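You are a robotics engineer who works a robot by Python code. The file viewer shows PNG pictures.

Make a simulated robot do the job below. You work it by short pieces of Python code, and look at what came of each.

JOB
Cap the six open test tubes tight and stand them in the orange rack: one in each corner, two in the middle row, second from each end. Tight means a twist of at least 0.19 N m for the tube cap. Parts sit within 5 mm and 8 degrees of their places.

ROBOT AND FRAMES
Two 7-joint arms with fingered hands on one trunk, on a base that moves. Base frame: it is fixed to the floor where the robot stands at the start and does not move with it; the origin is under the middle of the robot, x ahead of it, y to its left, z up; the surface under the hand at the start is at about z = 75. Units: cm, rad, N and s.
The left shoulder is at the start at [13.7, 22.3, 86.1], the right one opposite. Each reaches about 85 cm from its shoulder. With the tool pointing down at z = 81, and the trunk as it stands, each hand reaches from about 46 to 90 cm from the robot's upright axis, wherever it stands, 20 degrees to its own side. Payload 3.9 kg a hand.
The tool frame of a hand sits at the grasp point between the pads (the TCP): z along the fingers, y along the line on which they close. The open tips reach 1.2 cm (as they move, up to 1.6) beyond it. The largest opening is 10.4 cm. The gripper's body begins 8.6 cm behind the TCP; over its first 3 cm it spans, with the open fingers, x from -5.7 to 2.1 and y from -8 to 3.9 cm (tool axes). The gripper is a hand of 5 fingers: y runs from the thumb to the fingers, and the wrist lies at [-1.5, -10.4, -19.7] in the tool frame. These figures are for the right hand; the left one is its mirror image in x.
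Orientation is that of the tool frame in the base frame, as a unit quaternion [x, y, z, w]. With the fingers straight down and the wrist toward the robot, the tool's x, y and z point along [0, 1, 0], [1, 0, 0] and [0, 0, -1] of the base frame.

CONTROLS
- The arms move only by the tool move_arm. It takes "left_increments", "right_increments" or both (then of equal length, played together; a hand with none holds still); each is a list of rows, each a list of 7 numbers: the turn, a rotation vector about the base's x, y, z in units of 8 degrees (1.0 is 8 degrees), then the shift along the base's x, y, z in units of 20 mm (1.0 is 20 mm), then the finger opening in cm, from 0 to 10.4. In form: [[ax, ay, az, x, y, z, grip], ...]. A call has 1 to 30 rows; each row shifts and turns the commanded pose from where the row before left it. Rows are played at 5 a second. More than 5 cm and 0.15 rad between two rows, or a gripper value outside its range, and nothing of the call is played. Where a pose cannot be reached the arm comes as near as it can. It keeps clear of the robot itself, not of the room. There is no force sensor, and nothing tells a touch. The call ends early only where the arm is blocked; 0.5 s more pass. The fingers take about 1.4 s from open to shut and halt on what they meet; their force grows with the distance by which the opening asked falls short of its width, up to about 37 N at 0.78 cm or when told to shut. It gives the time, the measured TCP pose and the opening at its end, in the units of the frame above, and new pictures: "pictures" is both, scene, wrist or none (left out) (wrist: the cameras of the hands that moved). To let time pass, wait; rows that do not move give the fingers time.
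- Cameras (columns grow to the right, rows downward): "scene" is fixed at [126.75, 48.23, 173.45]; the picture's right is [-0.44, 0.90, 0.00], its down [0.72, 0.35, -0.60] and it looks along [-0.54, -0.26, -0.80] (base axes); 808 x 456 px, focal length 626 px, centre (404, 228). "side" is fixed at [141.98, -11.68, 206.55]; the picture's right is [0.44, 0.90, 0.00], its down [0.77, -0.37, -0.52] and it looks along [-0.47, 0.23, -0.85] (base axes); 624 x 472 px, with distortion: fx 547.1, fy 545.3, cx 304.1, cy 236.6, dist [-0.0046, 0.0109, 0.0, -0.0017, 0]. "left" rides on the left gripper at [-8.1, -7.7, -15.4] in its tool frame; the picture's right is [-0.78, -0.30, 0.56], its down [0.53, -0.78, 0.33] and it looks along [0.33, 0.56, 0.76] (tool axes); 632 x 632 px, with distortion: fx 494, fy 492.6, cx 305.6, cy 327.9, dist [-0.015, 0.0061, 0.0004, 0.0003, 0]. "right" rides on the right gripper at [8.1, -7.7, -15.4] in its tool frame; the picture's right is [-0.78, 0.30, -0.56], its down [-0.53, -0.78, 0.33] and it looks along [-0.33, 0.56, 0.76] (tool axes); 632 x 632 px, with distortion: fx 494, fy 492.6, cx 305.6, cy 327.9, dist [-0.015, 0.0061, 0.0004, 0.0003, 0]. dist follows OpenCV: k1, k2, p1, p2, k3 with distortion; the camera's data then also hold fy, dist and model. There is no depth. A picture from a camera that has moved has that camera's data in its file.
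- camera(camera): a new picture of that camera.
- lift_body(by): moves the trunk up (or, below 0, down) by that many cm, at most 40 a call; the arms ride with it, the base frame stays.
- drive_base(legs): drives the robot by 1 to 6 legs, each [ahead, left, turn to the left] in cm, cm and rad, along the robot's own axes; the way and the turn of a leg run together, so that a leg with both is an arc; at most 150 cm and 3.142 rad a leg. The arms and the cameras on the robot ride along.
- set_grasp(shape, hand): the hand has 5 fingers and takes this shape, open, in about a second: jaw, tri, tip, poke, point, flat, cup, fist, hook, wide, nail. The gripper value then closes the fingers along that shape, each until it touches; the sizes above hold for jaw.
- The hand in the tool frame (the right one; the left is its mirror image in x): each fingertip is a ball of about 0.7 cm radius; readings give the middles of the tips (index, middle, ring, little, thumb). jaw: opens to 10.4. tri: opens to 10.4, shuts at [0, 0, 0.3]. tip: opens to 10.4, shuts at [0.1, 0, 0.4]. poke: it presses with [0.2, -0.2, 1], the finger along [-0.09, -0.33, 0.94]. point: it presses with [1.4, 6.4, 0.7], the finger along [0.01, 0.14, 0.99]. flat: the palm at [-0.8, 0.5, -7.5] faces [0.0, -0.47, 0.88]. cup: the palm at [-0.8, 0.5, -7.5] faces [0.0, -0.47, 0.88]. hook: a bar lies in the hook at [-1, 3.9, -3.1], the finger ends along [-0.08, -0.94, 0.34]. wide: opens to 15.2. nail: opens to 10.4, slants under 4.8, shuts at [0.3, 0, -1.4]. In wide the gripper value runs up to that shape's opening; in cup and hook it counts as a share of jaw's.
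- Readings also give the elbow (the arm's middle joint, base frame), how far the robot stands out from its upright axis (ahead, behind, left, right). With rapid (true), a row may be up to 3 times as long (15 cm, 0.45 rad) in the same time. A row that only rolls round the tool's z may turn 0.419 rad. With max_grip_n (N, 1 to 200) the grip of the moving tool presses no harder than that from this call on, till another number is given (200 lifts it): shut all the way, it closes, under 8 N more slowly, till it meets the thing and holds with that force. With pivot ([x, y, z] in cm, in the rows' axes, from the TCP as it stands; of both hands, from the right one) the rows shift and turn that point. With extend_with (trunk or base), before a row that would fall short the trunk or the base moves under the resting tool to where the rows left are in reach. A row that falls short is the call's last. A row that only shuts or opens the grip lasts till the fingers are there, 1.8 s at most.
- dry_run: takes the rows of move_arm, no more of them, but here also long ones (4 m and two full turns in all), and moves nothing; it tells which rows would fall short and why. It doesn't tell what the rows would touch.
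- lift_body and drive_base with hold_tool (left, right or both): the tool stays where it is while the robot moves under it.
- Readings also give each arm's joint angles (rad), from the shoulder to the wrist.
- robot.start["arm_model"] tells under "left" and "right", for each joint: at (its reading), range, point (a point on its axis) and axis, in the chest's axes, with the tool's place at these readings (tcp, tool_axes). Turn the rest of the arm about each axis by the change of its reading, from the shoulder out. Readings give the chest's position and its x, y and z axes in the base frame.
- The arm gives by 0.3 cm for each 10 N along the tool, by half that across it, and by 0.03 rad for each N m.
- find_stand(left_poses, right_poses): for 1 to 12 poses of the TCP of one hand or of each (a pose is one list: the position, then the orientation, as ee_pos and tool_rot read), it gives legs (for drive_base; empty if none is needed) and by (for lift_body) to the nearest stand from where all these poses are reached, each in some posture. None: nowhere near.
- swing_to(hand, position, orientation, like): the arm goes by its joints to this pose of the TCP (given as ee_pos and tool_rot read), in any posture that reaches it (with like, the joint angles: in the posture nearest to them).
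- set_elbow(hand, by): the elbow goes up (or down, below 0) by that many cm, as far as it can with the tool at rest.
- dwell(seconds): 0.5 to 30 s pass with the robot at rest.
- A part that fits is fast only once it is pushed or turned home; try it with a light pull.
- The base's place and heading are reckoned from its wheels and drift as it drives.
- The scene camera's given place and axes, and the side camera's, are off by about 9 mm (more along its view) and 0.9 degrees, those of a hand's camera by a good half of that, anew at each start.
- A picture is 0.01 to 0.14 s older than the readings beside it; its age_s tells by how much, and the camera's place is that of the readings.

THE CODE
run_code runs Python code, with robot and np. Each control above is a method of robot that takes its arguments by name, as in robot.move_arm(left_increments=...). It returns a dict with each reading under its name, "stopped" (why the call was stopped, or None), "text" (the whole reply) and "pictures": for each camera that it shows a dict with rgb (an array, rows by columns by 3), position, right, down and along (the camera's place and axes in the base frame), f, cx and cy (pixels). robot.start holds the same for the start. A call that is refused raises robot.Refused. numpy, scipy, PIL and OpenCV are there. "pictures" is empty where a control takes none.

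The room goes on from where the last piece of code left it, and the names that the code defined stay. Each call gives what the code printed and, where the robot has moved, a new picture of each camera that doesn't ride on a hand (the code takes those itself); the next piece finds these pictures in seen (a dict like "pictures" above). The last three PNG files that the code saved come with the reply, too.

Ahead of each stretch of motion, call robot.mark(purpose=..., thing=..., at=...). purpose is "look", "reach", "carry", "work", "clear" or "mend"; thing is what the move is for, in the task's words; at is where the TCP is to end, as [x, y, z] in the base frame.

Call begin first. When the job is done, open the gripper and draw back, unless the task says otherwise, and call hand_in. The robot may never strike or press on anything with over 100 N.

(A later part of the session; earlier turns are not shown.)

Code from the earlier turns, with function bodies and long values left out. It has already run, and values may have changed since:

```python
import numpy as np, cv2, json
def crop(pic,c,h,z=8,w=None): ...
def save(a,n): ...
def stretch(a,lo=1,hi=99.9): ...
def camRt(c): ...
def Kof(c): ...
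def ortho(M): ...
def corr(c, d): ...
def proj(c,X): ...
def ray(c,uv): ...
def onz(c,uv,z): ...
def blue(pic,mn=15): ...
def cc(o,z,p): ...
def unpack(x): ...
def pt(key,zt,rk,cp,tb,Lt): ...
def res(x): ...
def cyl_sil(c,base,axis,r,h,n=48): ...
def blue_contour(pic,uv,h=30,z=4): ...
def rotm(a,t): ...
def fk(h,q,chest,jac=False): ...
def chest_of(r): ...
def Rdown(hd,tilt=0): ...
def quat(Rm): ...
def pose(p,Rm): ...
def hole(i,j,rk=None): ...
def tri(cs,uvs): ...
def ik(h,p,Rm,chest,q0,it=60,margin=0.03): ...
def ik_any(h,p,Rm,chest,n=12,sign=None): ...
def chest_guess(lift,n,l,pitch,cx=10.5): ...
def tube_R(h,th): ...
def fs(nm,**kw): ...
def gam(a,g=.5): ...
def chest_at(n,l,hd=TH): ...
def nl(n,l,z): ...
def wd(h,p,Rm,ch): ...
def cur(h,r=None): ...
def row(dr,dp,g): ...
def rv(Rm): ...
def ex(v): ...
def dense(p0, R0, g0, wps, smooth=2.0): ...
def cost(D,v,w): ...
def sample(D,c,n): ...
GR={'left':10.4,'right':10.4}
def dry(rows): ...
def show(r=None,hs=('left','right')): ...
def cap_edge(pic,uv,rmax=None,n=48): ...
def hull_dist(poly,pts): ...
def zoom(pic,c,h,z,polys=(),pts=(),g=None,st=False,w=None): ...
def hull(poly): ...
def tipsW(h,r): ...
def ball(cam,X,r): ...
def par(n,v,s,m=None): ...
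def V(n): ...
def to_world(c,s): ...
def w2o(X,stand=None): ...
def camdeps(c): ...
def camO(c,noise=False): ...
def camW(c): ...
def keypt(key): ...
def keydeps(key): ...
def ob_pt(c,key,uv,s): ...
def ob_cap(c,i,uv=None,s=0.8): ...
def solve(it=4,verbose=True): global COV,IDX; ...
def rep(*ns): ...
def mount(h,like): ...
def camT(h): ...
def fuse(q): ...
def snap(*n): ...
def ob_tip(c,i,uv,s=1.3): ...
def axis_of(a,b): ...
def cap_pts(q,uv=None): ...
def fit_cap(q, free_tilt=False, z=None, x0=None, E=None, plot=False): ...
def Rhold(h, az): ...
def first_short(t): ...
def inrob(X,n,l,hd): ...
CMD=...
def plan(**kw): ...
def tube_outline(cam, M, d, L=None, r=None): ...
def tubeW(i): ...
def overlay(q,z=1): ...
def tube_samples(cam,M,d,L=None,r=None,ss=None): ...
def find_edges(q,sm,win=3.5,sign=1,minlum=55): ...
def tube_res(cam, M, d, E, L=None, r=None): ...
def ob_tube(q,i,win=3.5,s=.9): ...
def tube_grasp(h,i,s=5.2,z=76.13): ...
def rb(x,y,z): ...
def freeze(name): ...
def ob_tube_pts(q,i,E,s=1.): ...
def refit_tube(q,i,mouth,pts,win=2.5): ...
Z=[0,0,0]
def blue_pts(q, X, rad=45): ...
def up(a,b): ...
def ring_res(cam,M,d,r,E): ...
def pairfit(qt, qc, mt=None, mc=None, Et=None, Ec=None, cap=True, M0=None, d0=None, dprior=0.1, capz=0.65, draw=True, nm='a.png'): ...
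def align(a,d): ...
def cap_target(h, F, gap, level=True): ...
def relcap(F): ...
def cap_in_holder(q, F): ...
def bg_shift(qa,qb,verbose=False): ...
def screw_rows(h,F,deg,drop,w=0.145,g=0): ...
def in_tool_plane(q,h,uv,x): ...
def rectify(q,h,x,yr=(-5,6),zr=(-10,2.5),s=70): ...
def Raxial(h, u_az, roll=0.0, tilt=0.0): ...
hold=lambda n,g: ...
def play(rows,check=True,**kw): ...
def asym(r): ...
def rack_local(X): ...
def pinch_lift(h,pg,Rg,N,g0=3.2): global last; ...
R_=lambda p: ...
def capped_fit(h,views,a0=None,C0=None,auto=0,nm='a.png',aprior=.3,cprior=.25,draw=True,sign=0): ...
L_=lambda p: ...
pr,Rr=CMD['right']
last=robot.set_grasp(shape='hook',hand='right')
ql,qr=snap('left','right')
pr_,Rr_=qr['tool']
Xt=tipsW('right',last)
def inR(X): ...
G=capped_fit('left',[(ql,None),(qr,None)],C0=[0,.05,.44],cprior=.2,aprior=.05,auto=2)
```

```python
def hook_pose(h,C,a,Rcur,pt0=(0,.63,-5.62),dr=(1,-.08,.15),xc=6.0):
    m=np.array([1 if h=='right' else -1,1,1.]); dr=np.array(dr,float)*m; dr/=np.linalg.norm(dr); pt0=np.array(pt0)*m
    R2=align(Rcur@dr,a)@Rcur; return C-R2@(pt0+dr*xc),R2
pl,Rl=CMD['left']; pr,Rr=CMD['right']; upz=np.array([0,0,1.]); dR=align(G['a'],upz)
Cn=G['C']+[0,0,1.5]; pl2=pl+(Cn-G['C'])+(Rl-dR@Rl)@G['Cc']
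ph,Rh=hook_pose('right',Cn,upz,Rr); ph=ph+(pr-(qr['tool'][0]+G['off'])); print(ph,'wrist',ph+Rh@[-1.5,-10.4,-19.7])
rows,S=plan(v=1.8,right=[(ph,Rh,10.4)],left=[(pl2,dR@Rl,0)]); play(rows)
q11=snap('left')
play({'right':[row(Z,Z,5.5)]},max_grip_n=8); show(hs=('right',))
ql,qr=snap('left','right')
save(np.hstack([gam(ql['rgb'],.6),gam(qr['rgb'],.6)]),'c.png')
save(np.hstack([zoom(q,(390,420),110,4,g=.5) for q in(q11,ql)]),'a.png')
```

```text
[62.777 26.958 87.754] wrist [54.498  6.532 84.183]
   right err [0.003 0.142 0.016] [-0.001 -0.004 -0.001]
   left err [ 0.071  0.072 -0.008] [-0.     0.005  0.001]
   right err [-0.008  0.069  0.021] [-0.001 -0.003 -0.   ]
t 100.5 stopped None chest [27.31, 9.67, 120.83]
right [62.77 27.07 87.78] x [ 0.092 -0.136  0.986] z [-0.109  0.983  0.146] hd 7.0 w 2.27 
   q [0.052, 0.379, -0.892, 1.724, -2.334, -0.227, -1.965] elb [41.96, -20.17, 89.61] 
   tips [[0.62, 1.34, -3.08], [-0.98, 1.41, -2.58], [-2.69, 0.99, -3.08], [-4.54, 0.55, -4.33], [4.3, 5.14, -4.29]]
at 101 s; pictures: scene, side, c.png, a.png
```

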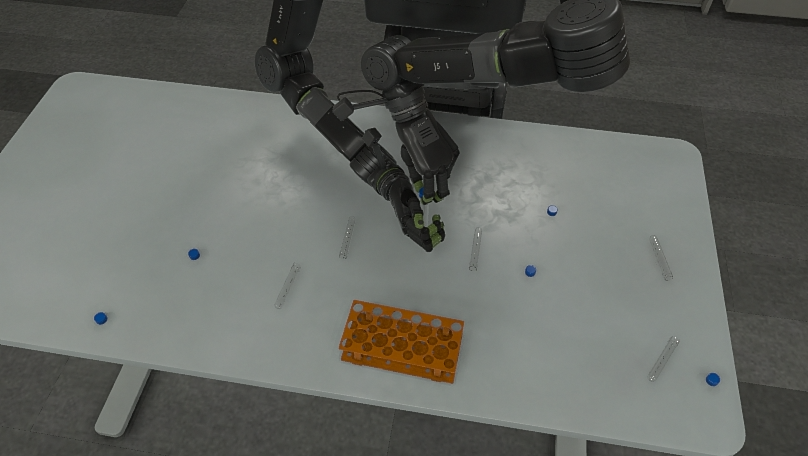

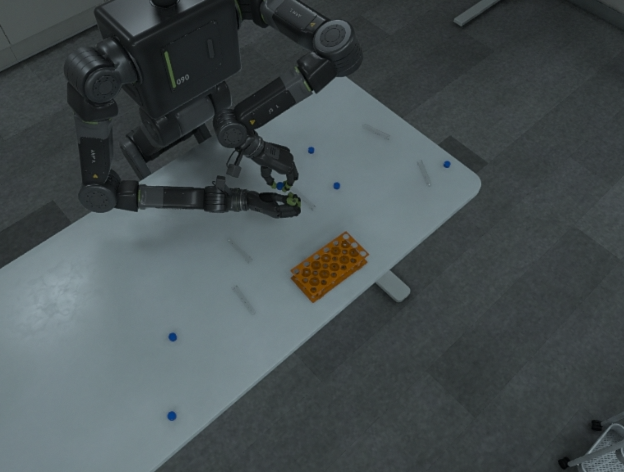

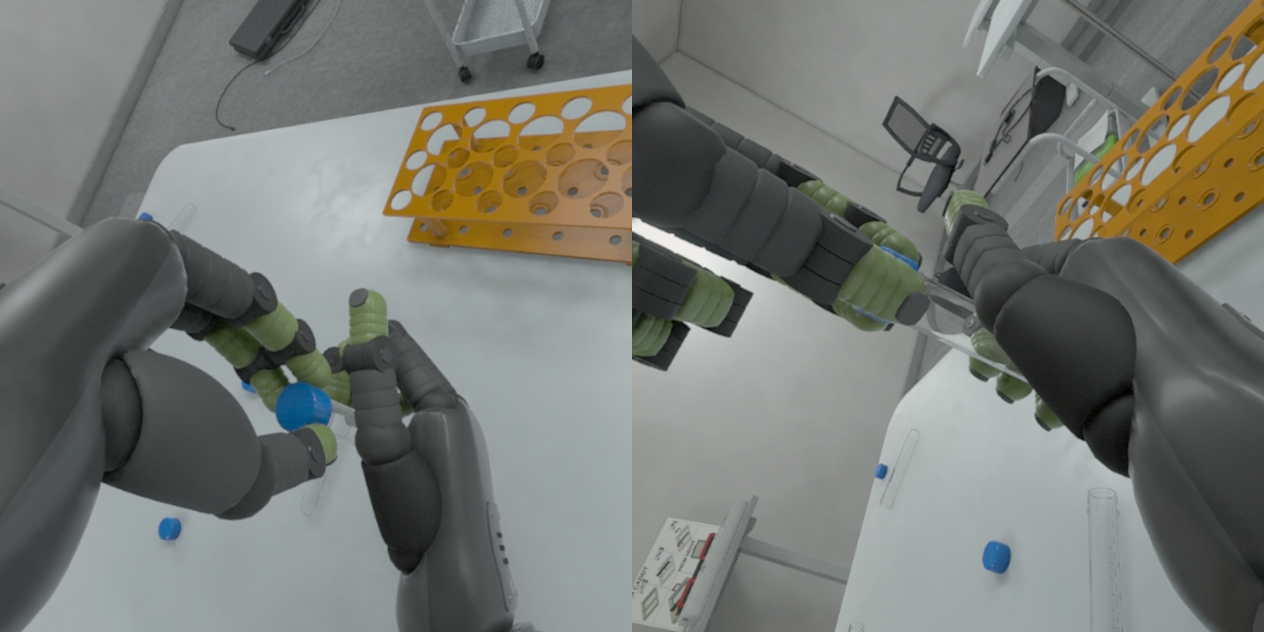

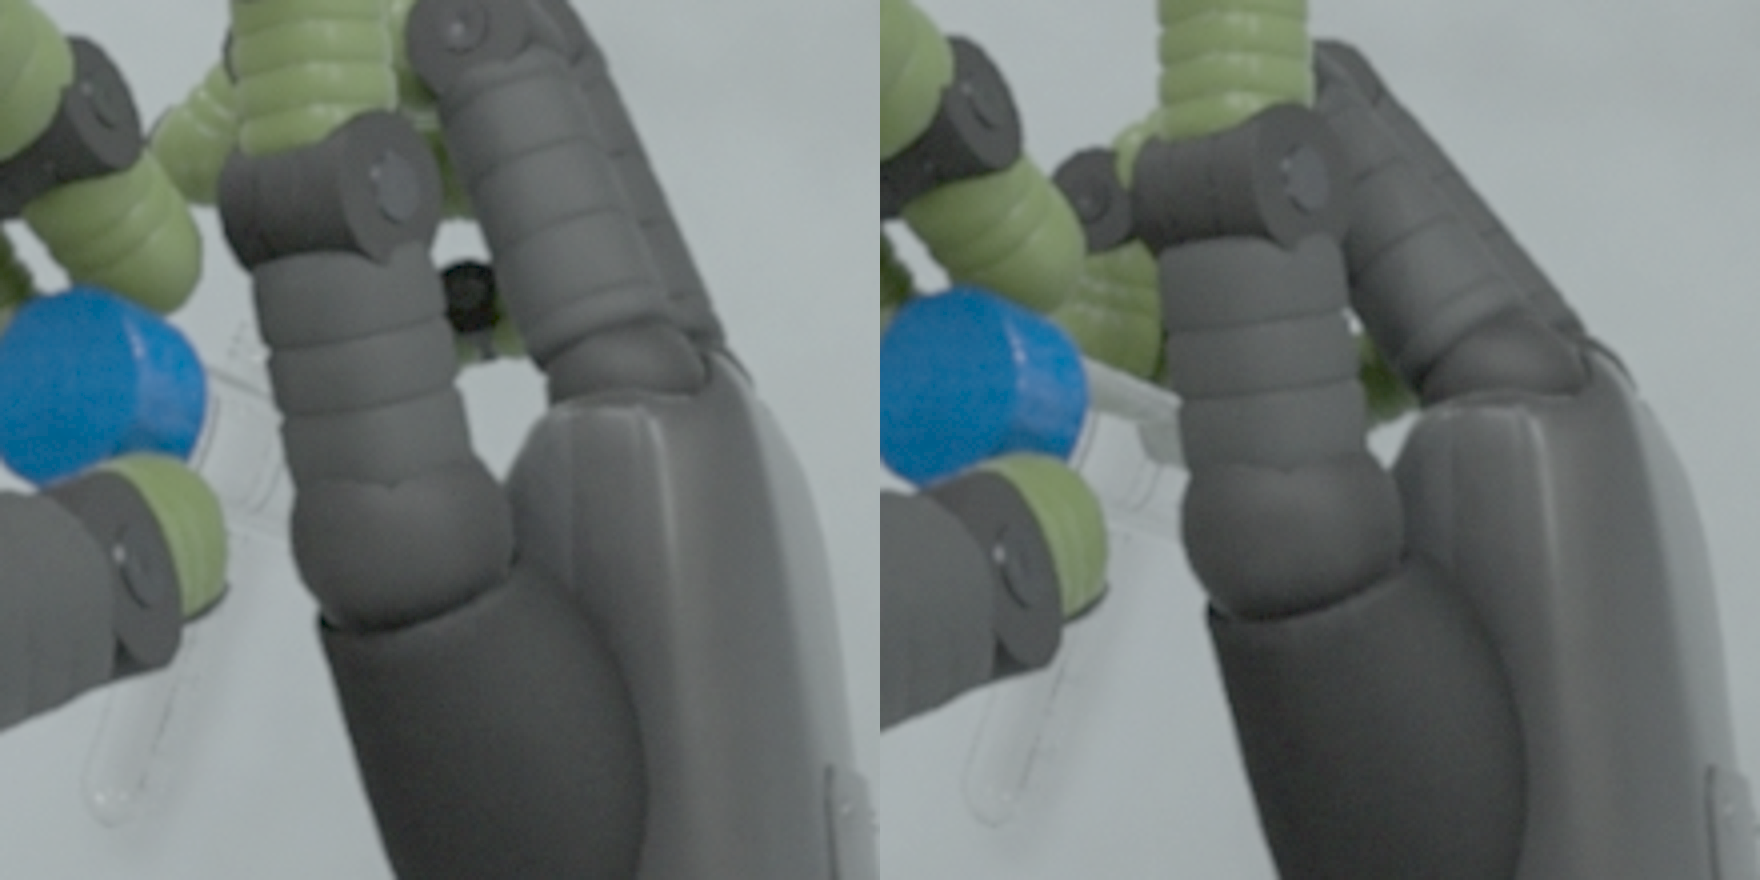

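```python
pr,Rr=CMD['right']; e_=np.array([0,.88,.47]); n_=np.array([0,-.47,.88])
dlt=-Rr@(e_*1.2+n_*.05)
play({'right':[row(Z,dlt/2,5.5)]*2}); q12,q13=snap('left','right')
play({'right':[row(Z,Z,0)]},free=False,max_grip_n=10); last=robot.dwell(seconds=0.6); show()
ql,qr=snap('left','right'); print(bg_shift(q13,qr,True))
save(np.hstack([zoom(q,(350,400),110,4,g=.5) for q in(q12,ql)]),'a.png')
save(np.hstack([zoom(q,(330,330),110,4,g=.5) for q in(q13,qr)]),'b.png')
```

```text
right err [-0.08   0.122  0.024] [ 0.    -0.001 -0.001]
   right err [-0.066  0.095 -0.013] [-0.001 -0.002  0.   ]
t 103.0 stopped None chest [27.3, 9.67, 120.83]
left [63.9  21.47 93.08] x [-0.863  0.505  0.028] z [-0.011  0.036 -0.999] hd 59.6 w 1.08 
   q [1.723, 0.042, -1.953, 1.95, 1.281, -1.785, 2.677] elb [56.97, 40.47, 124.48] 
   tips [[-0.89, 1.15, 0.42], [0.94, 1.2, 0.44], [2.47, -0.41, -6.5], [3.7, -0.61, -7.08], [-0.08, -1.38, 0.32]]
right [61.73 26.43 87.75] x [ 0.092 -0.136  0.986] z [-0.109  0.983  0.146] hd 7.0 w 0.67 
   q [0.024, 0.396, -0.89, 1.749, -2.337, -0.236, -1.972] elb [41.01, -21.07, 89.83] 
   tips [[0.75, 0.68, -4.1], [-1.01, 0.34, -4.69], [-2.7, 0.0, -5.12], [-4.37, -0.2, -5.97], [5.04, 4.89, -4.11]]
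282 0.10922719753460798
[ 0.393 -0.461  0.649 -0.084  0.052 -0.266]
at 103 s; pictures: scene, side, a.png, b.png
```

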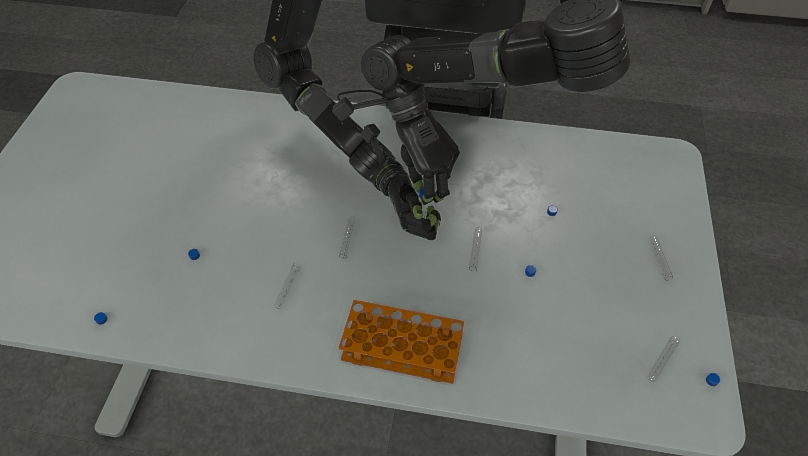

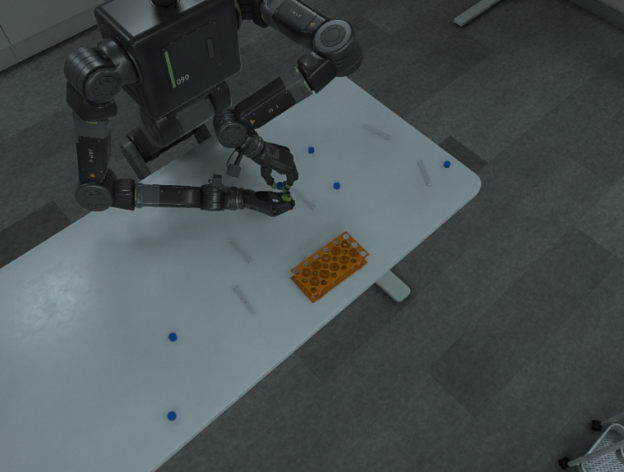

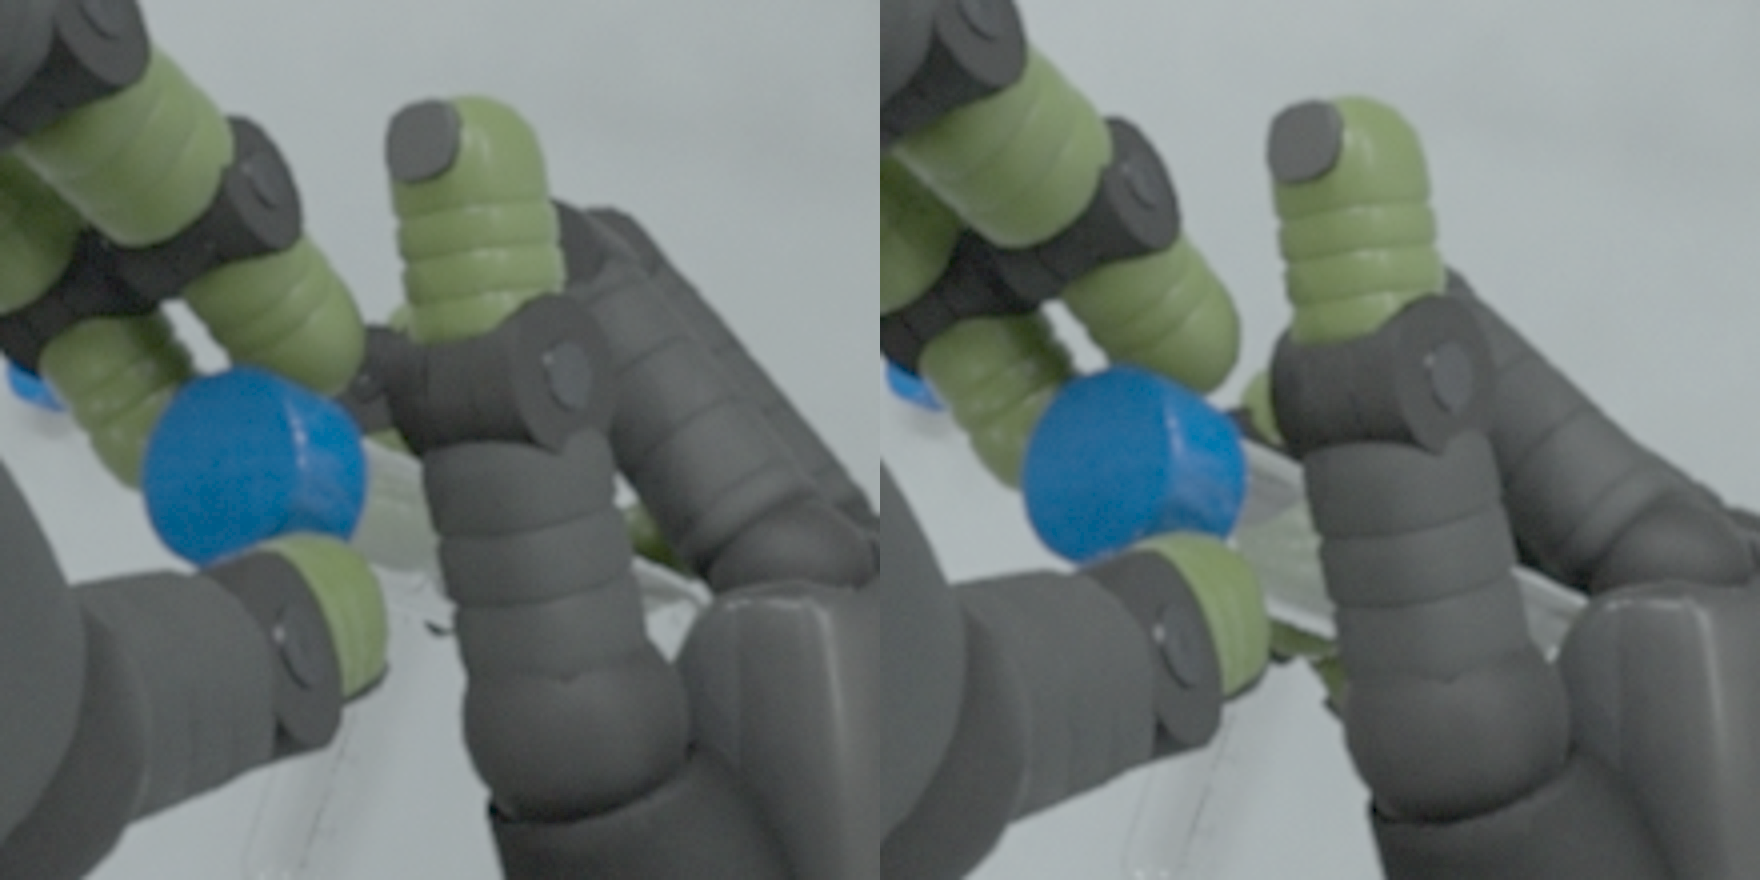

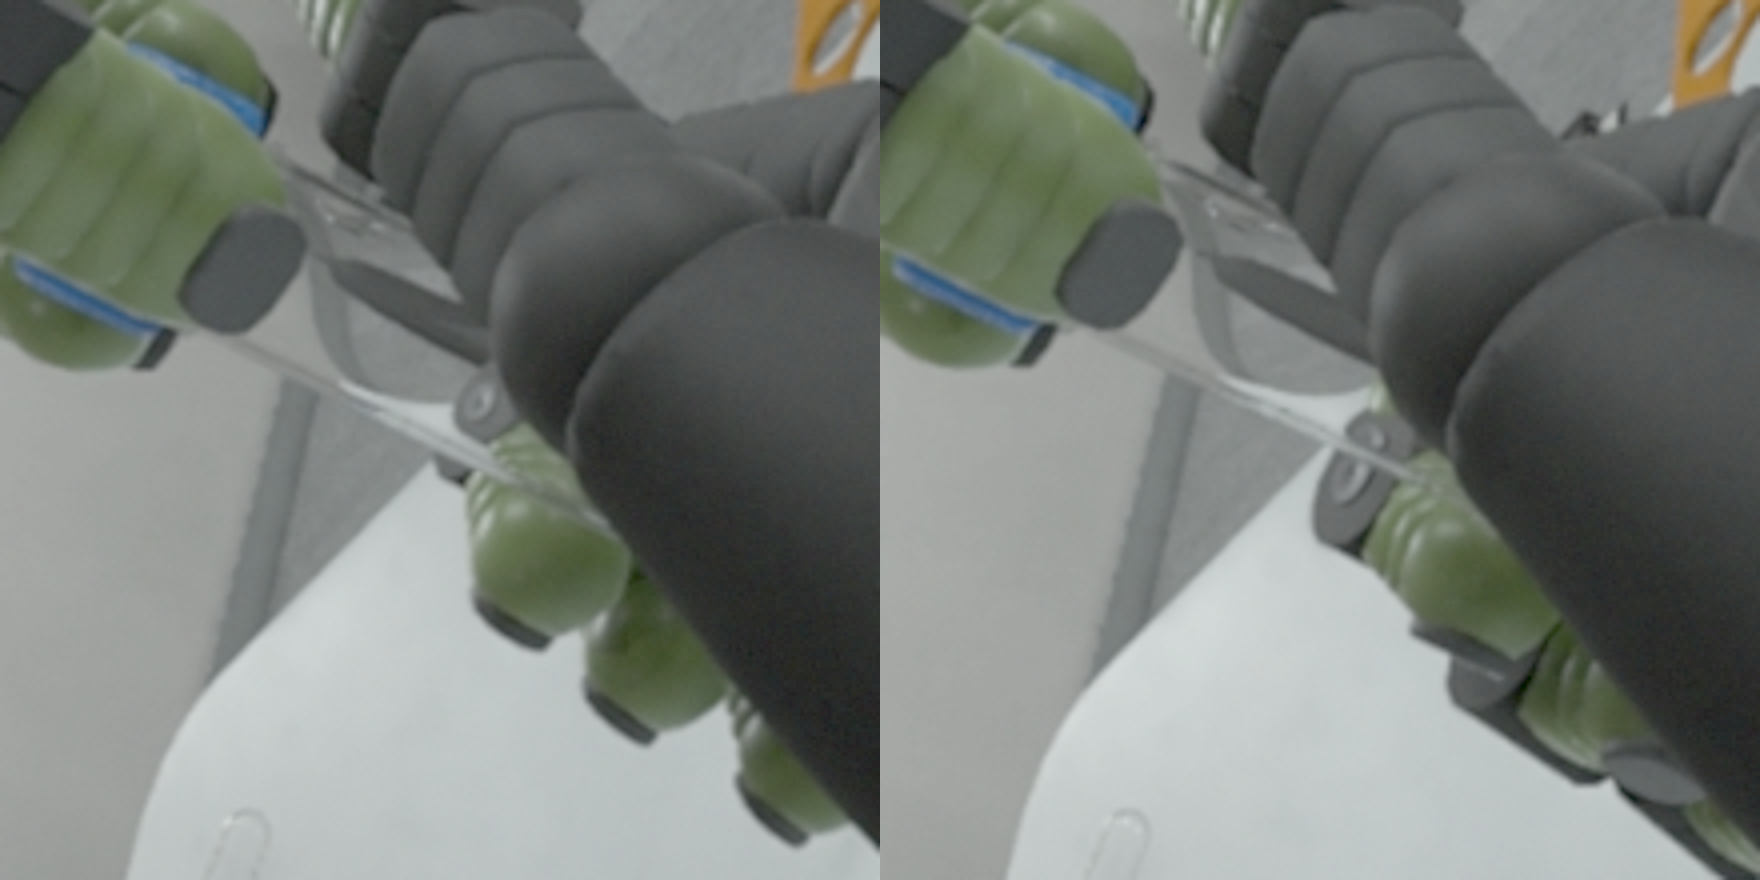

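```python
play({'right':[row(Z,Z,0)]*5},free=False,max_grip_n=22); show()
ql2,qr2=snap('left','right'); print(bg_shift(q13,qr2,True))
save(np.hstack([zoom(ql2,(350,400),110,4,g=.5),zoom(qr2,(330,330),110,4,g=.5)]),'a.png')
```

```text
right err [-0.066  0.095 -0.003] [-0.001 -0.002  0.   ]
t 104.5 stopped None chest [27.3, 9.67, 120.83]
left [63.9  21.47 93.08] x [-0.864  0.504  0.027] z [-0.011  0.034 -0.999] hd 59.7 w 1.07 
   q [1.723, 0.044, -1.953, 1.95, 1.281, -1.785, 2.677] elb [56.97, 40.47, 124.48] 
   tips [[-0.86, 1.34, 0.33], [0.94, 1.2, 0.44], [2.47, -0.41, -6.5], [3.7, -0.61, -7.08], [-0.08, -1.38, 0.32]]
right [61.73 26.43 87.76] x [ 0.092 -0.136  0.986] z [-0.109  0.983  0.146] hd 7.0 w 0.2 
   q [0.024, 0.396, -0.89, 1.749, -2.337, -0.237, -1.972] elb [41.01, -21.07, 89.83] 
   tips [[0.75, 0.2, -4.72], [-1.02, 0.19, -5.42], [-2.74, 0.14, -5.81], [-4.35, -0.24, -6.1], [5.04, 4.89, -4.11]]
285 0.07198515524854088
[ 1.21  -0.671  0.098 -0.012  0.077 -0.234]
at 105 s; pictures: scene, side, a.png
```

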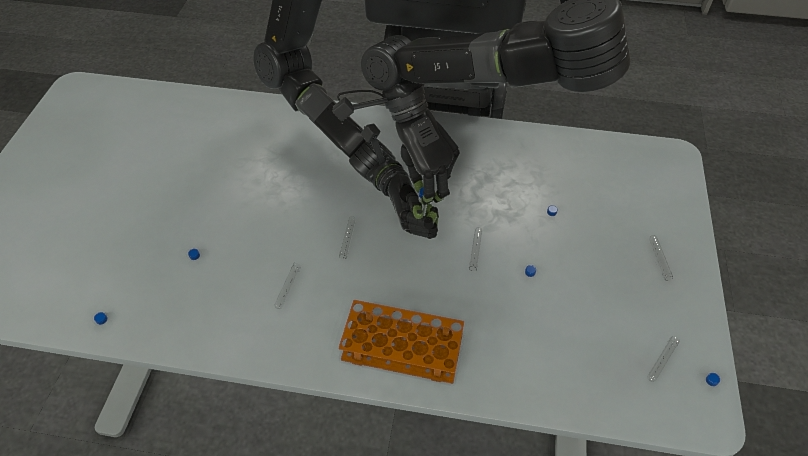

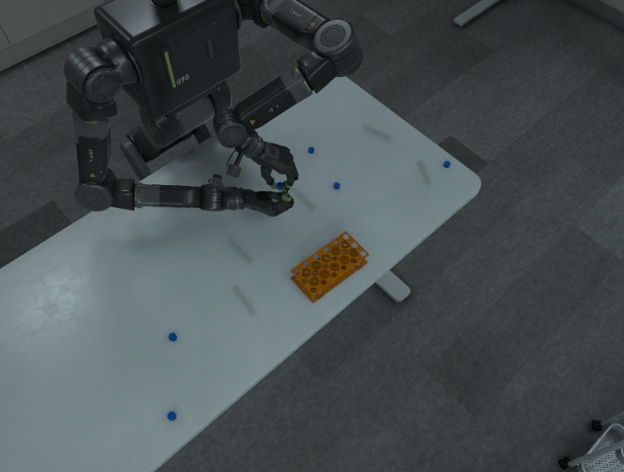

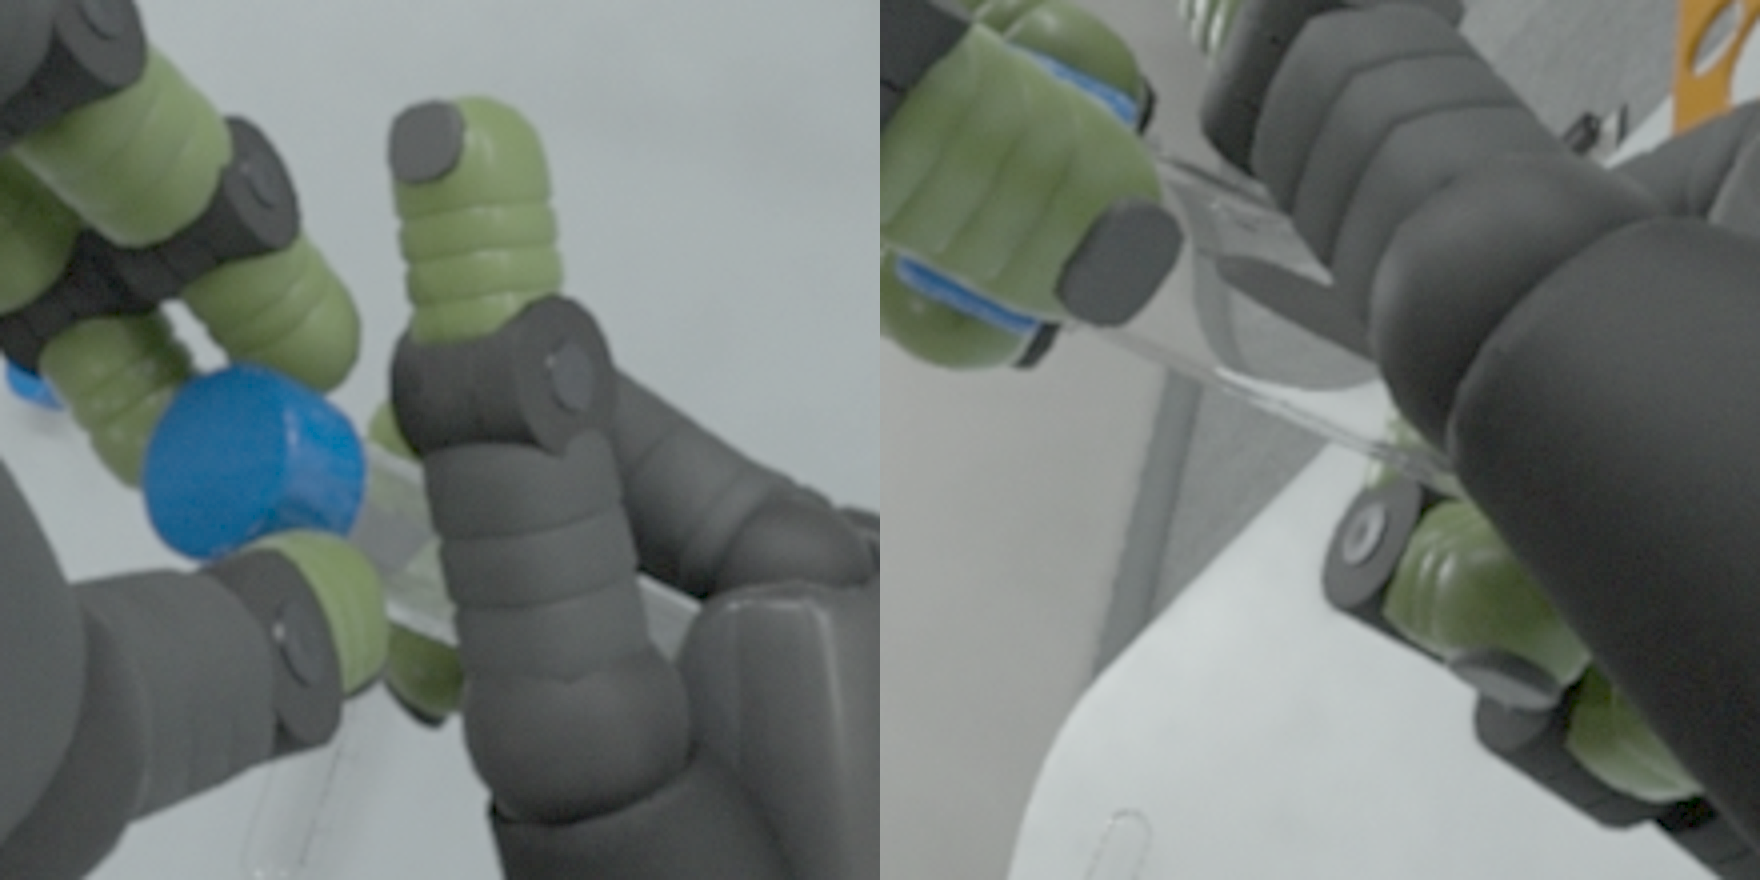

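```python
robot.mark(purpose='work',thing='tighten the first cap',at=list(CMD['left'][0]))
Fh=dict(Cc=np.array([.05,.12,.42]),d=np.array([0,0,1.]))
Q0=qr2; ims=[];ims2=[]; tot=0
for k in range(3):
    play(screw_rows('left',Fh,12,0,w=.1),free=False); tot+=12
    ql,qr=snap('left','right'); b=bg_shift(Q0,qr); print(tot,b,'torque %.3f'%(-b[2]/30),last['left_fingertips'][:2],last['left_fingertips'][4],last['right_fingertips'][:3],last['right_grip_width'])
    ims.append(zoom(ql,(325,415),60,5,g=.5)); ims2.append(zoom(qr,(310,300),100,3,g=.5))
    if b[2]<-9: break
save(np.vstack([np.hstack(ims),np.hstack(ims2)]),'a.png')
```

```text
left err [0.029 0.054 0.005] [-0.     0.001  0.002]
12 [ 0.547  4.562 -2.171 -0.194 -0.077  0.01 ] torque 0.072 [[-0.86, 1.34, 0.33], [0.91, 1.27, 0.49]] [0.02, -1.31, 0.3] [[0.69, 0.04, -5.21], [-0.98, -0.02, -5.68], [-2.69, 0.02, -6.08]] 0.05
   left err [-0.053 -0.038  0.065] [-0.001  0.004  0.002]
24 [ 0.716  8.215 -2.217 -0.079  0.028 -0.003] torque 0.074 [[-0.86, 1.34, 0.33], [0.91, 1.27, 0.49]] [0.0, -1.5, 0.23] [[0.81, -0.11, -5.91], [-0.99, -0.06, -6.33], [-2.83, -0.25, -6.42]] 0.0
   left err [-0.028  0.055  0.045] [0.    0.003 0.002]
36 [ 0.934  9.883 -0.957 -0.056  0.097 -0.185] torque 0.032 [[-0.85, 1.28, 0.4], [0.89, 1.17, 0.52]] [0.0, -1.5, 0.23] [[0.76, -0.17, -6.3], [-1.03, -0.24, -6.86], [-2.68, -0.3, -6.72]] 0.0
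at 109 s; pictures: scene, side, a.png
```

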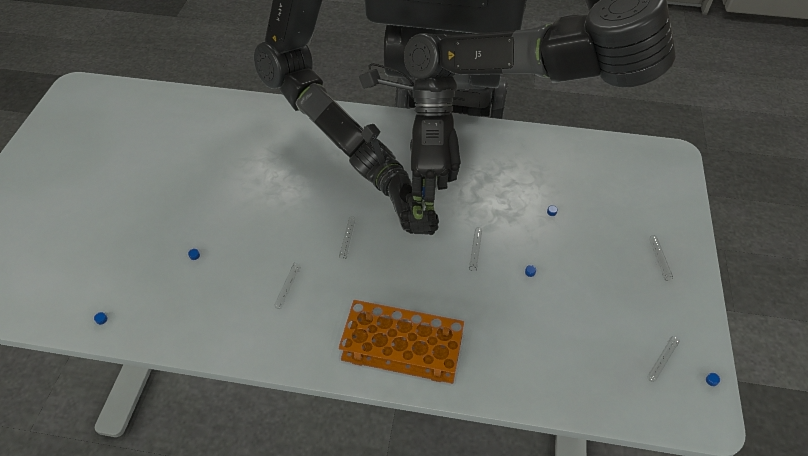

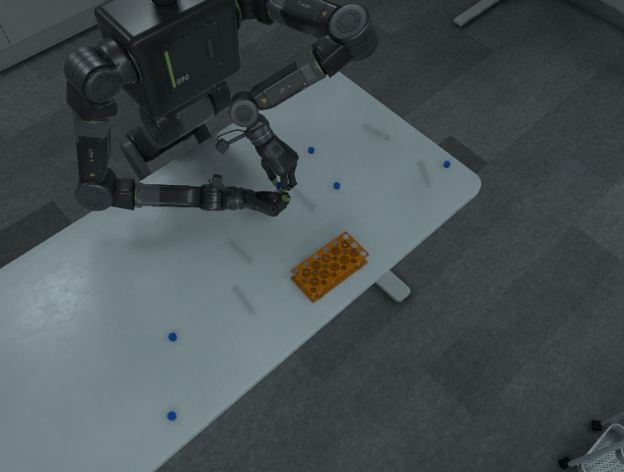

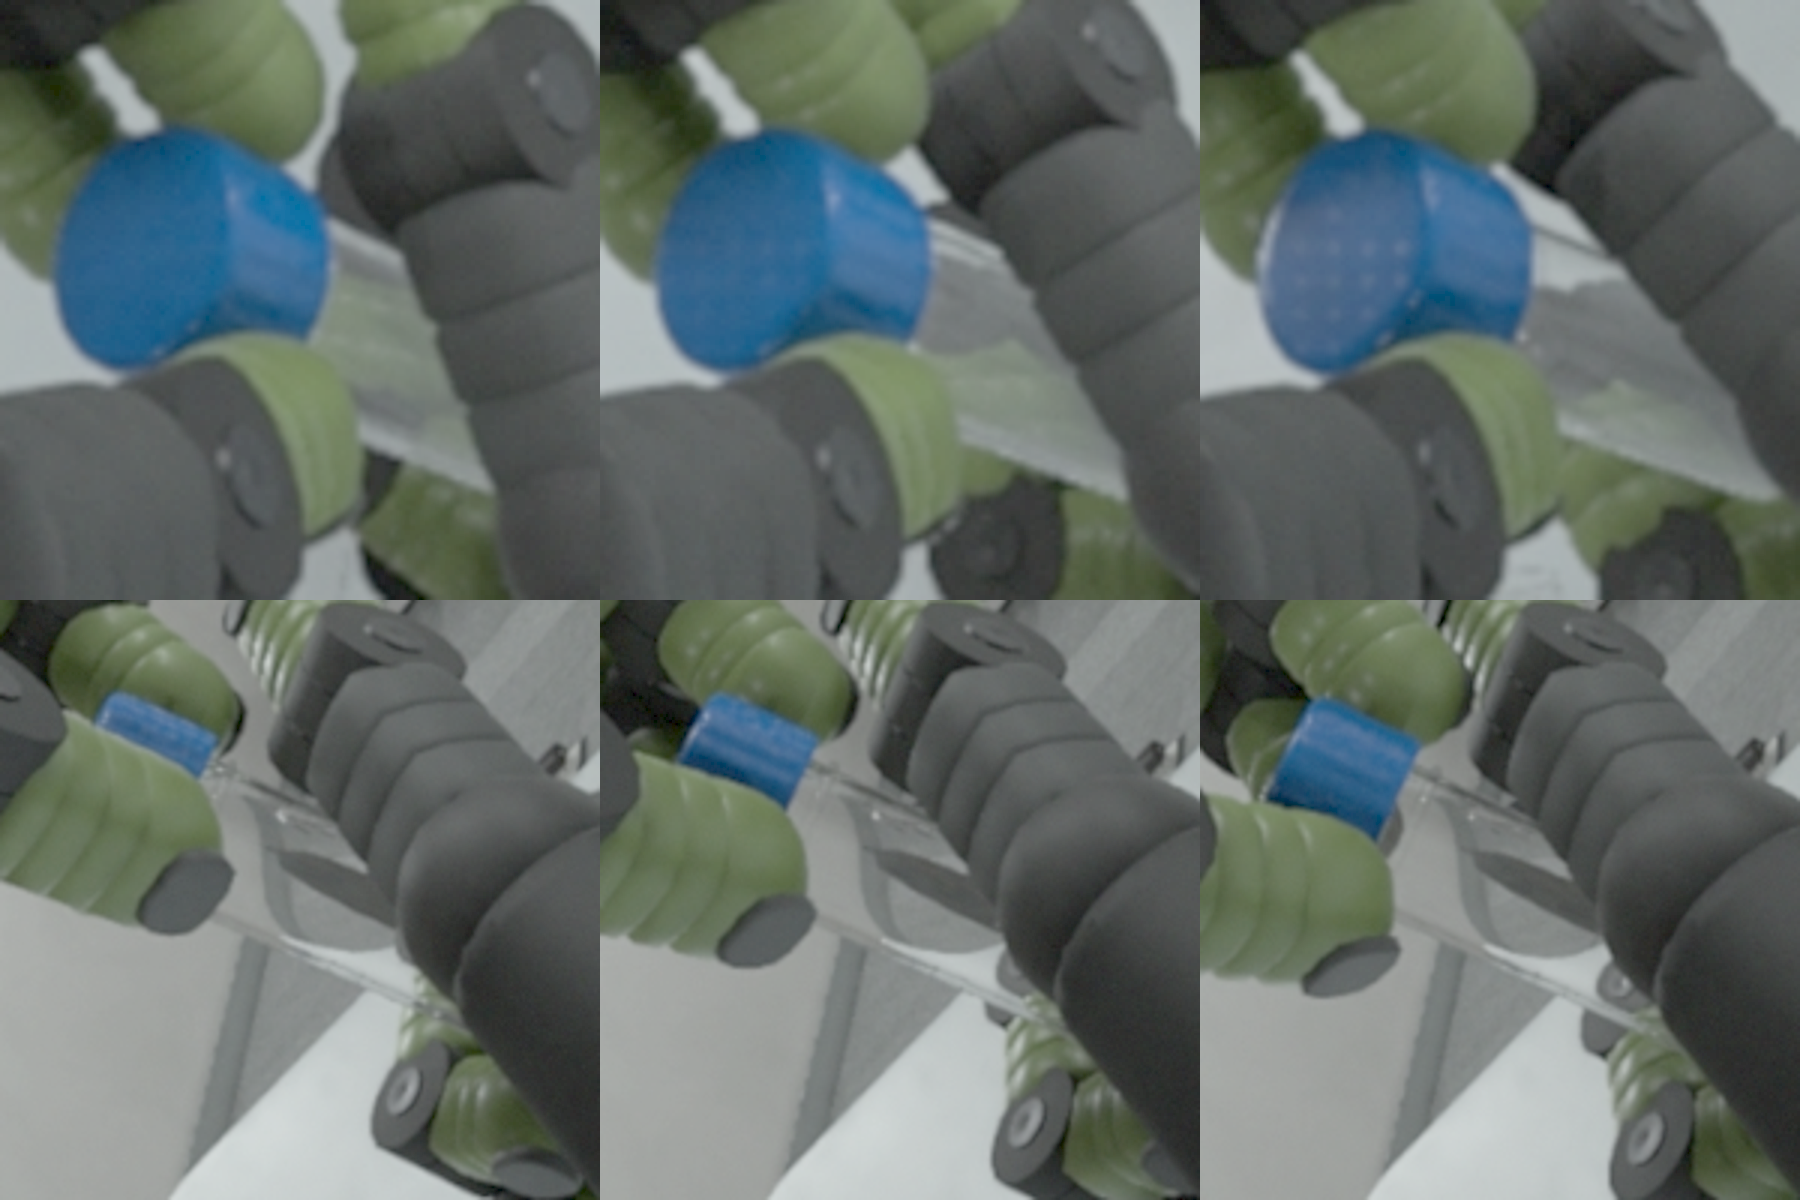

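```python
show()
G=capped_fit('left',[(ql,None),(qr,None)],C0=[0,.1,.42],a0=[.1,-.05,.99],cprior=.2,aprior=.15,auto=2)
pr_,Rr_=qr['tool']; print(inR(G['C']-G['off']),Rr_.T@G['a'], inR(G['C']-G['off']-6*G['a']))
save(np.hstack([gam(ql['rgb'],.6),gam(qr['rgb'],.6)]),'c.png')
```

```text
t 108.7 stopped None chest [27.22, 9.82, 120.76]
left [63.75 21.54 93.14] x [-0.404  0.914  0.028] z [ 0.011  0.036 -0.999] hd 23.8 w 1.0 
   q [1.765, 0.195, -2.021, 2.185, 0.927, -1.552, 2.243] elb [55.16, 45.23, 125.67] 
   tips [[-0.85, 1.28, 0.4], [0.89, 1.17, 0.52], [2.47, -0.41, -6.5], [3.7, -0.61, -7.08], [0.0, -1.5, 0.23]]
right [61.73 26.44 87.77] x [ 0.103 -0.139  0.985] z [-0.107  0.983  0.15 ] hd 7.0 w 0.0 
   q [0.019, 0.394, -0.887, 1.751, -2.332, -0.232, -1.97] elb [40.9, -21.24, 89.98] 
   tips [[0.76, -0.17, -6.3], [-1.03, -0.24, -6.86], [-2.68, -0.3, -6.72], [-4.36, -0.3, -6.87], [5.04, 4.89, -4.11]]
cap in hand [0.045 0.239 0.405] axis in hand [-0.108 -0.118  0.987] sd [0.053 0.055 0.101 0.043 0.044] 
  C [63.948 21.64  92.783] a [0.052 0.111 0.992] (7.0 deg off vertical) bottom [63.461 20.599 83.454] off [-0.033  0.043  0.023 -0.253  0.308] cost 4.0/66
[ 5.822  1.175 -4.193] [ 0.967 -0.019  0.253] [ 0.018  1.292 -5.709]
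at 109 s; pictures: a.png, c.png
```

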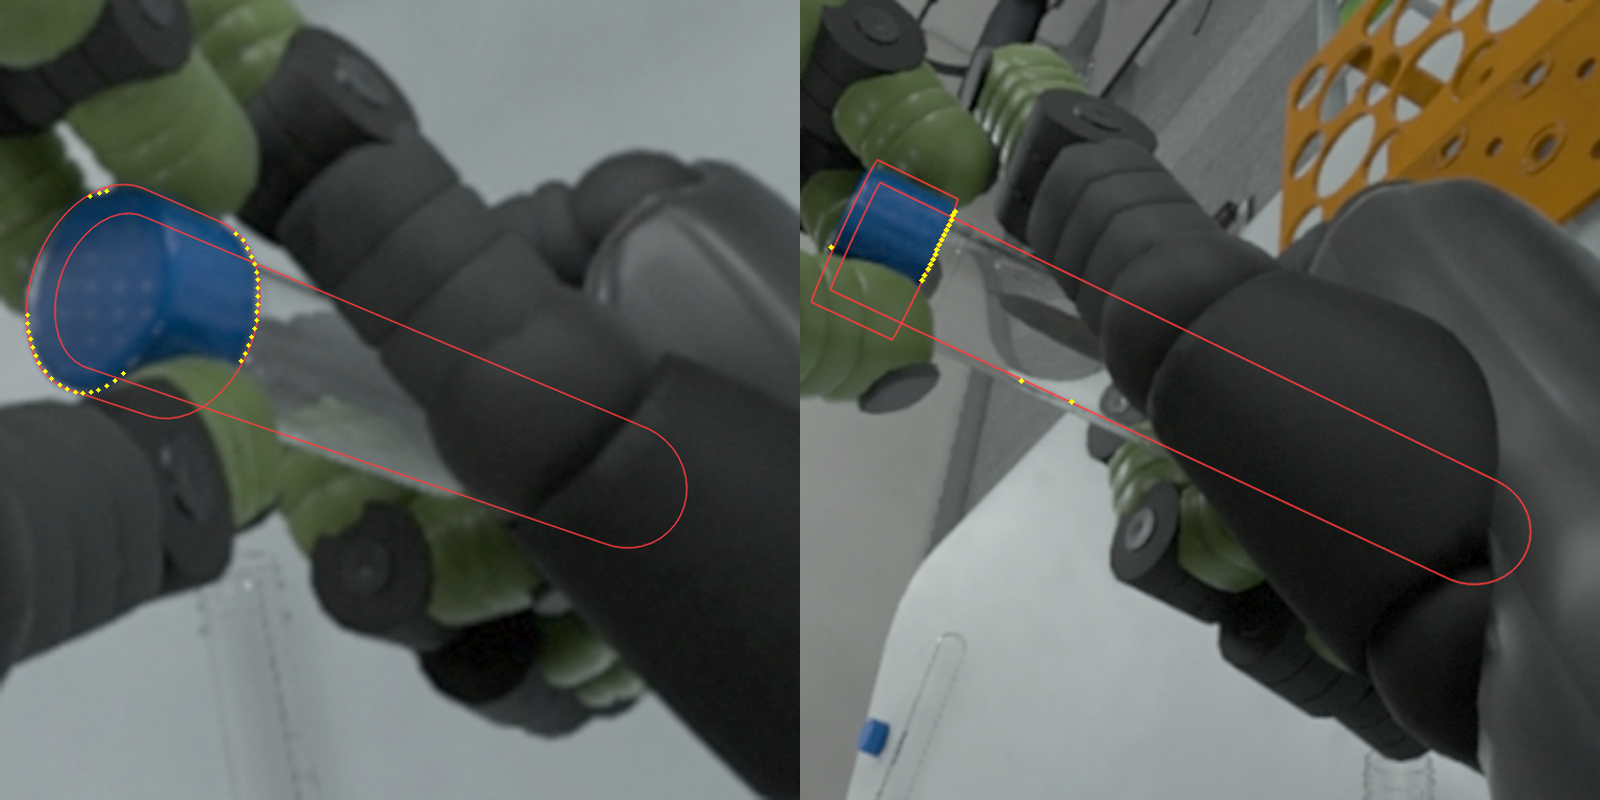

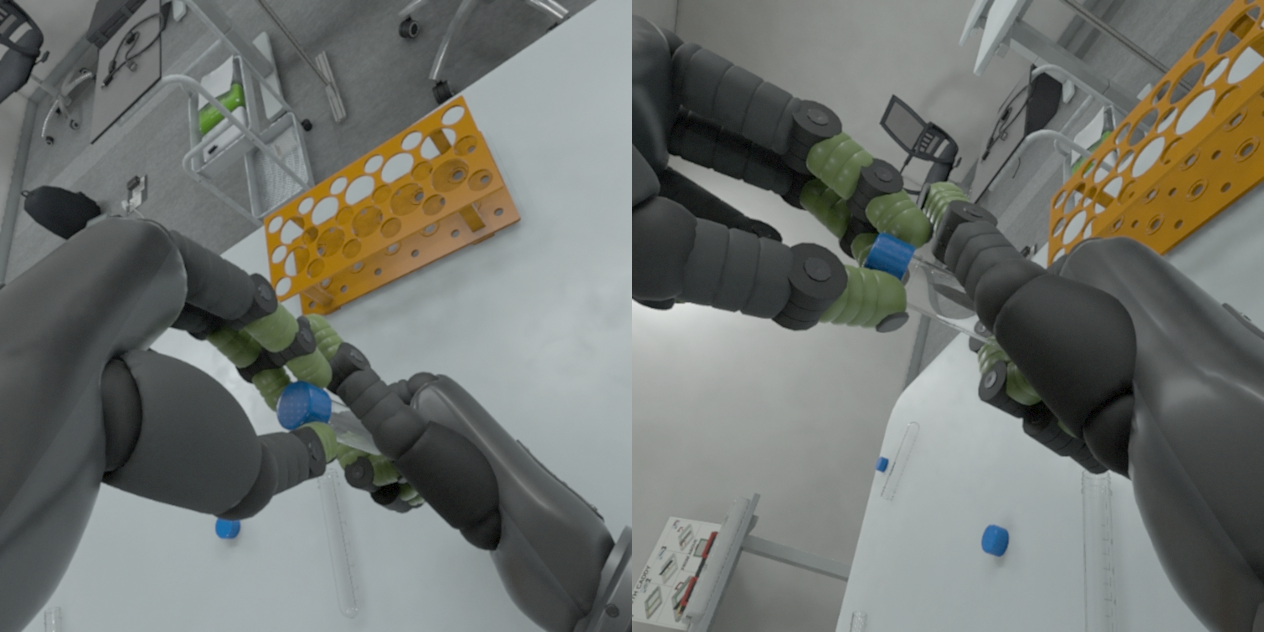

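```python
pl,Rl=CMD['left']; an=G['a']*.85+.15*np.array([0,0,1.]); an/=np.linalg.norm(an); dR=align(-Rl[:,2],an)
rows,S=plan(w=.04,left=[(pl+(Rl-dR@Rl)@Fh['Cc'],dR@Rl,0)]); play(rows,free=False)
qr=snap('right'); print(bg_shift(q13,qr))
play({'right':[row(Z,Z,0)]*5},free=False,max_grip_n=200); show()
ql,qr=snap('left','right'); print(bg_shift(q13,qr))
G=capped_fit('left',[(ql,None),(qr,None)],C0=[0,.15,.42],cprior=.2,aprior=.1,auto=2)
pr_,Rr_=qr['tool']; print(inR(G['C']-G['off']),Rr_.T@G['a'], inR(G['C']-G['off']-6*G['a']))
```

```text
left err [-0.143 -0.    -0.051] [ 0.004 -0.004  0.005]
[ 2.156  9.702 -1.531 -0.336 -0.002 -0.267]
   right err [-0.106  0.105 -0.003] [ 0.002  0.008 -0.002]
t 111.4 stopped None chest [27.21, 9.83, 120.78]
left [63.67 21.55 93.05] x [-0.408  0.91  -0.068] z [-0.038 -0.092 -0.995] hd 23.9 w 1.06 
   q [1.745, 0.305, -1.99, 2.194, 0.932, -1.429, 2.197] elb [53.72, 48.25, 125.03] 
   tips [[-0.78, 1.28, 0.39], [0.89, 1.19, 0.39], [2.47, -0.41, -6.5], [3.7, -0.61, -7.08], [0.03, -1.34, 0.29]]
right [61.69 26.44 87.76] x [ 0.101 -0.139  0.985] z [-0.106  0.983  0.15 ] hd 6.9 w 0.0 
   q [0.017, 0.393, -0.887, 1.751, -2.334, -0.234, -1.972] elb [40.9, -21.24, 89.98] 
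   tips [[0.76, -0.25, -6.52], [-0.93, -0.31, -6.91], [-2.84, -0.48, -7.39], [-4.47, -0.29, -6.98], [5.04, 4.89, -4.11]]
[ 2.809  7.981 -2.526 -0.375  0.086 -0.183]
cap in hand [0.043 0.173 0.36 ] axis in hand [-0.041 -0.069  0.997] sd [0.048 0.05  0.089 0.021 0.023] 
  C [63.859 21.644 92.728] a [0.085 0.156 0.984] (10.2 deg off vertical) bottom [63.064 20.177 83.477] off [-0.088  0.056 -0.012 -0.222  0.17 ] cost 4.3/69
[ 5.814  1.177 -4.233] [0.956 0.021 0.292] [ 0.077  1.053 -5.986]
at 111 s; pictures: scene, side, a.png
```

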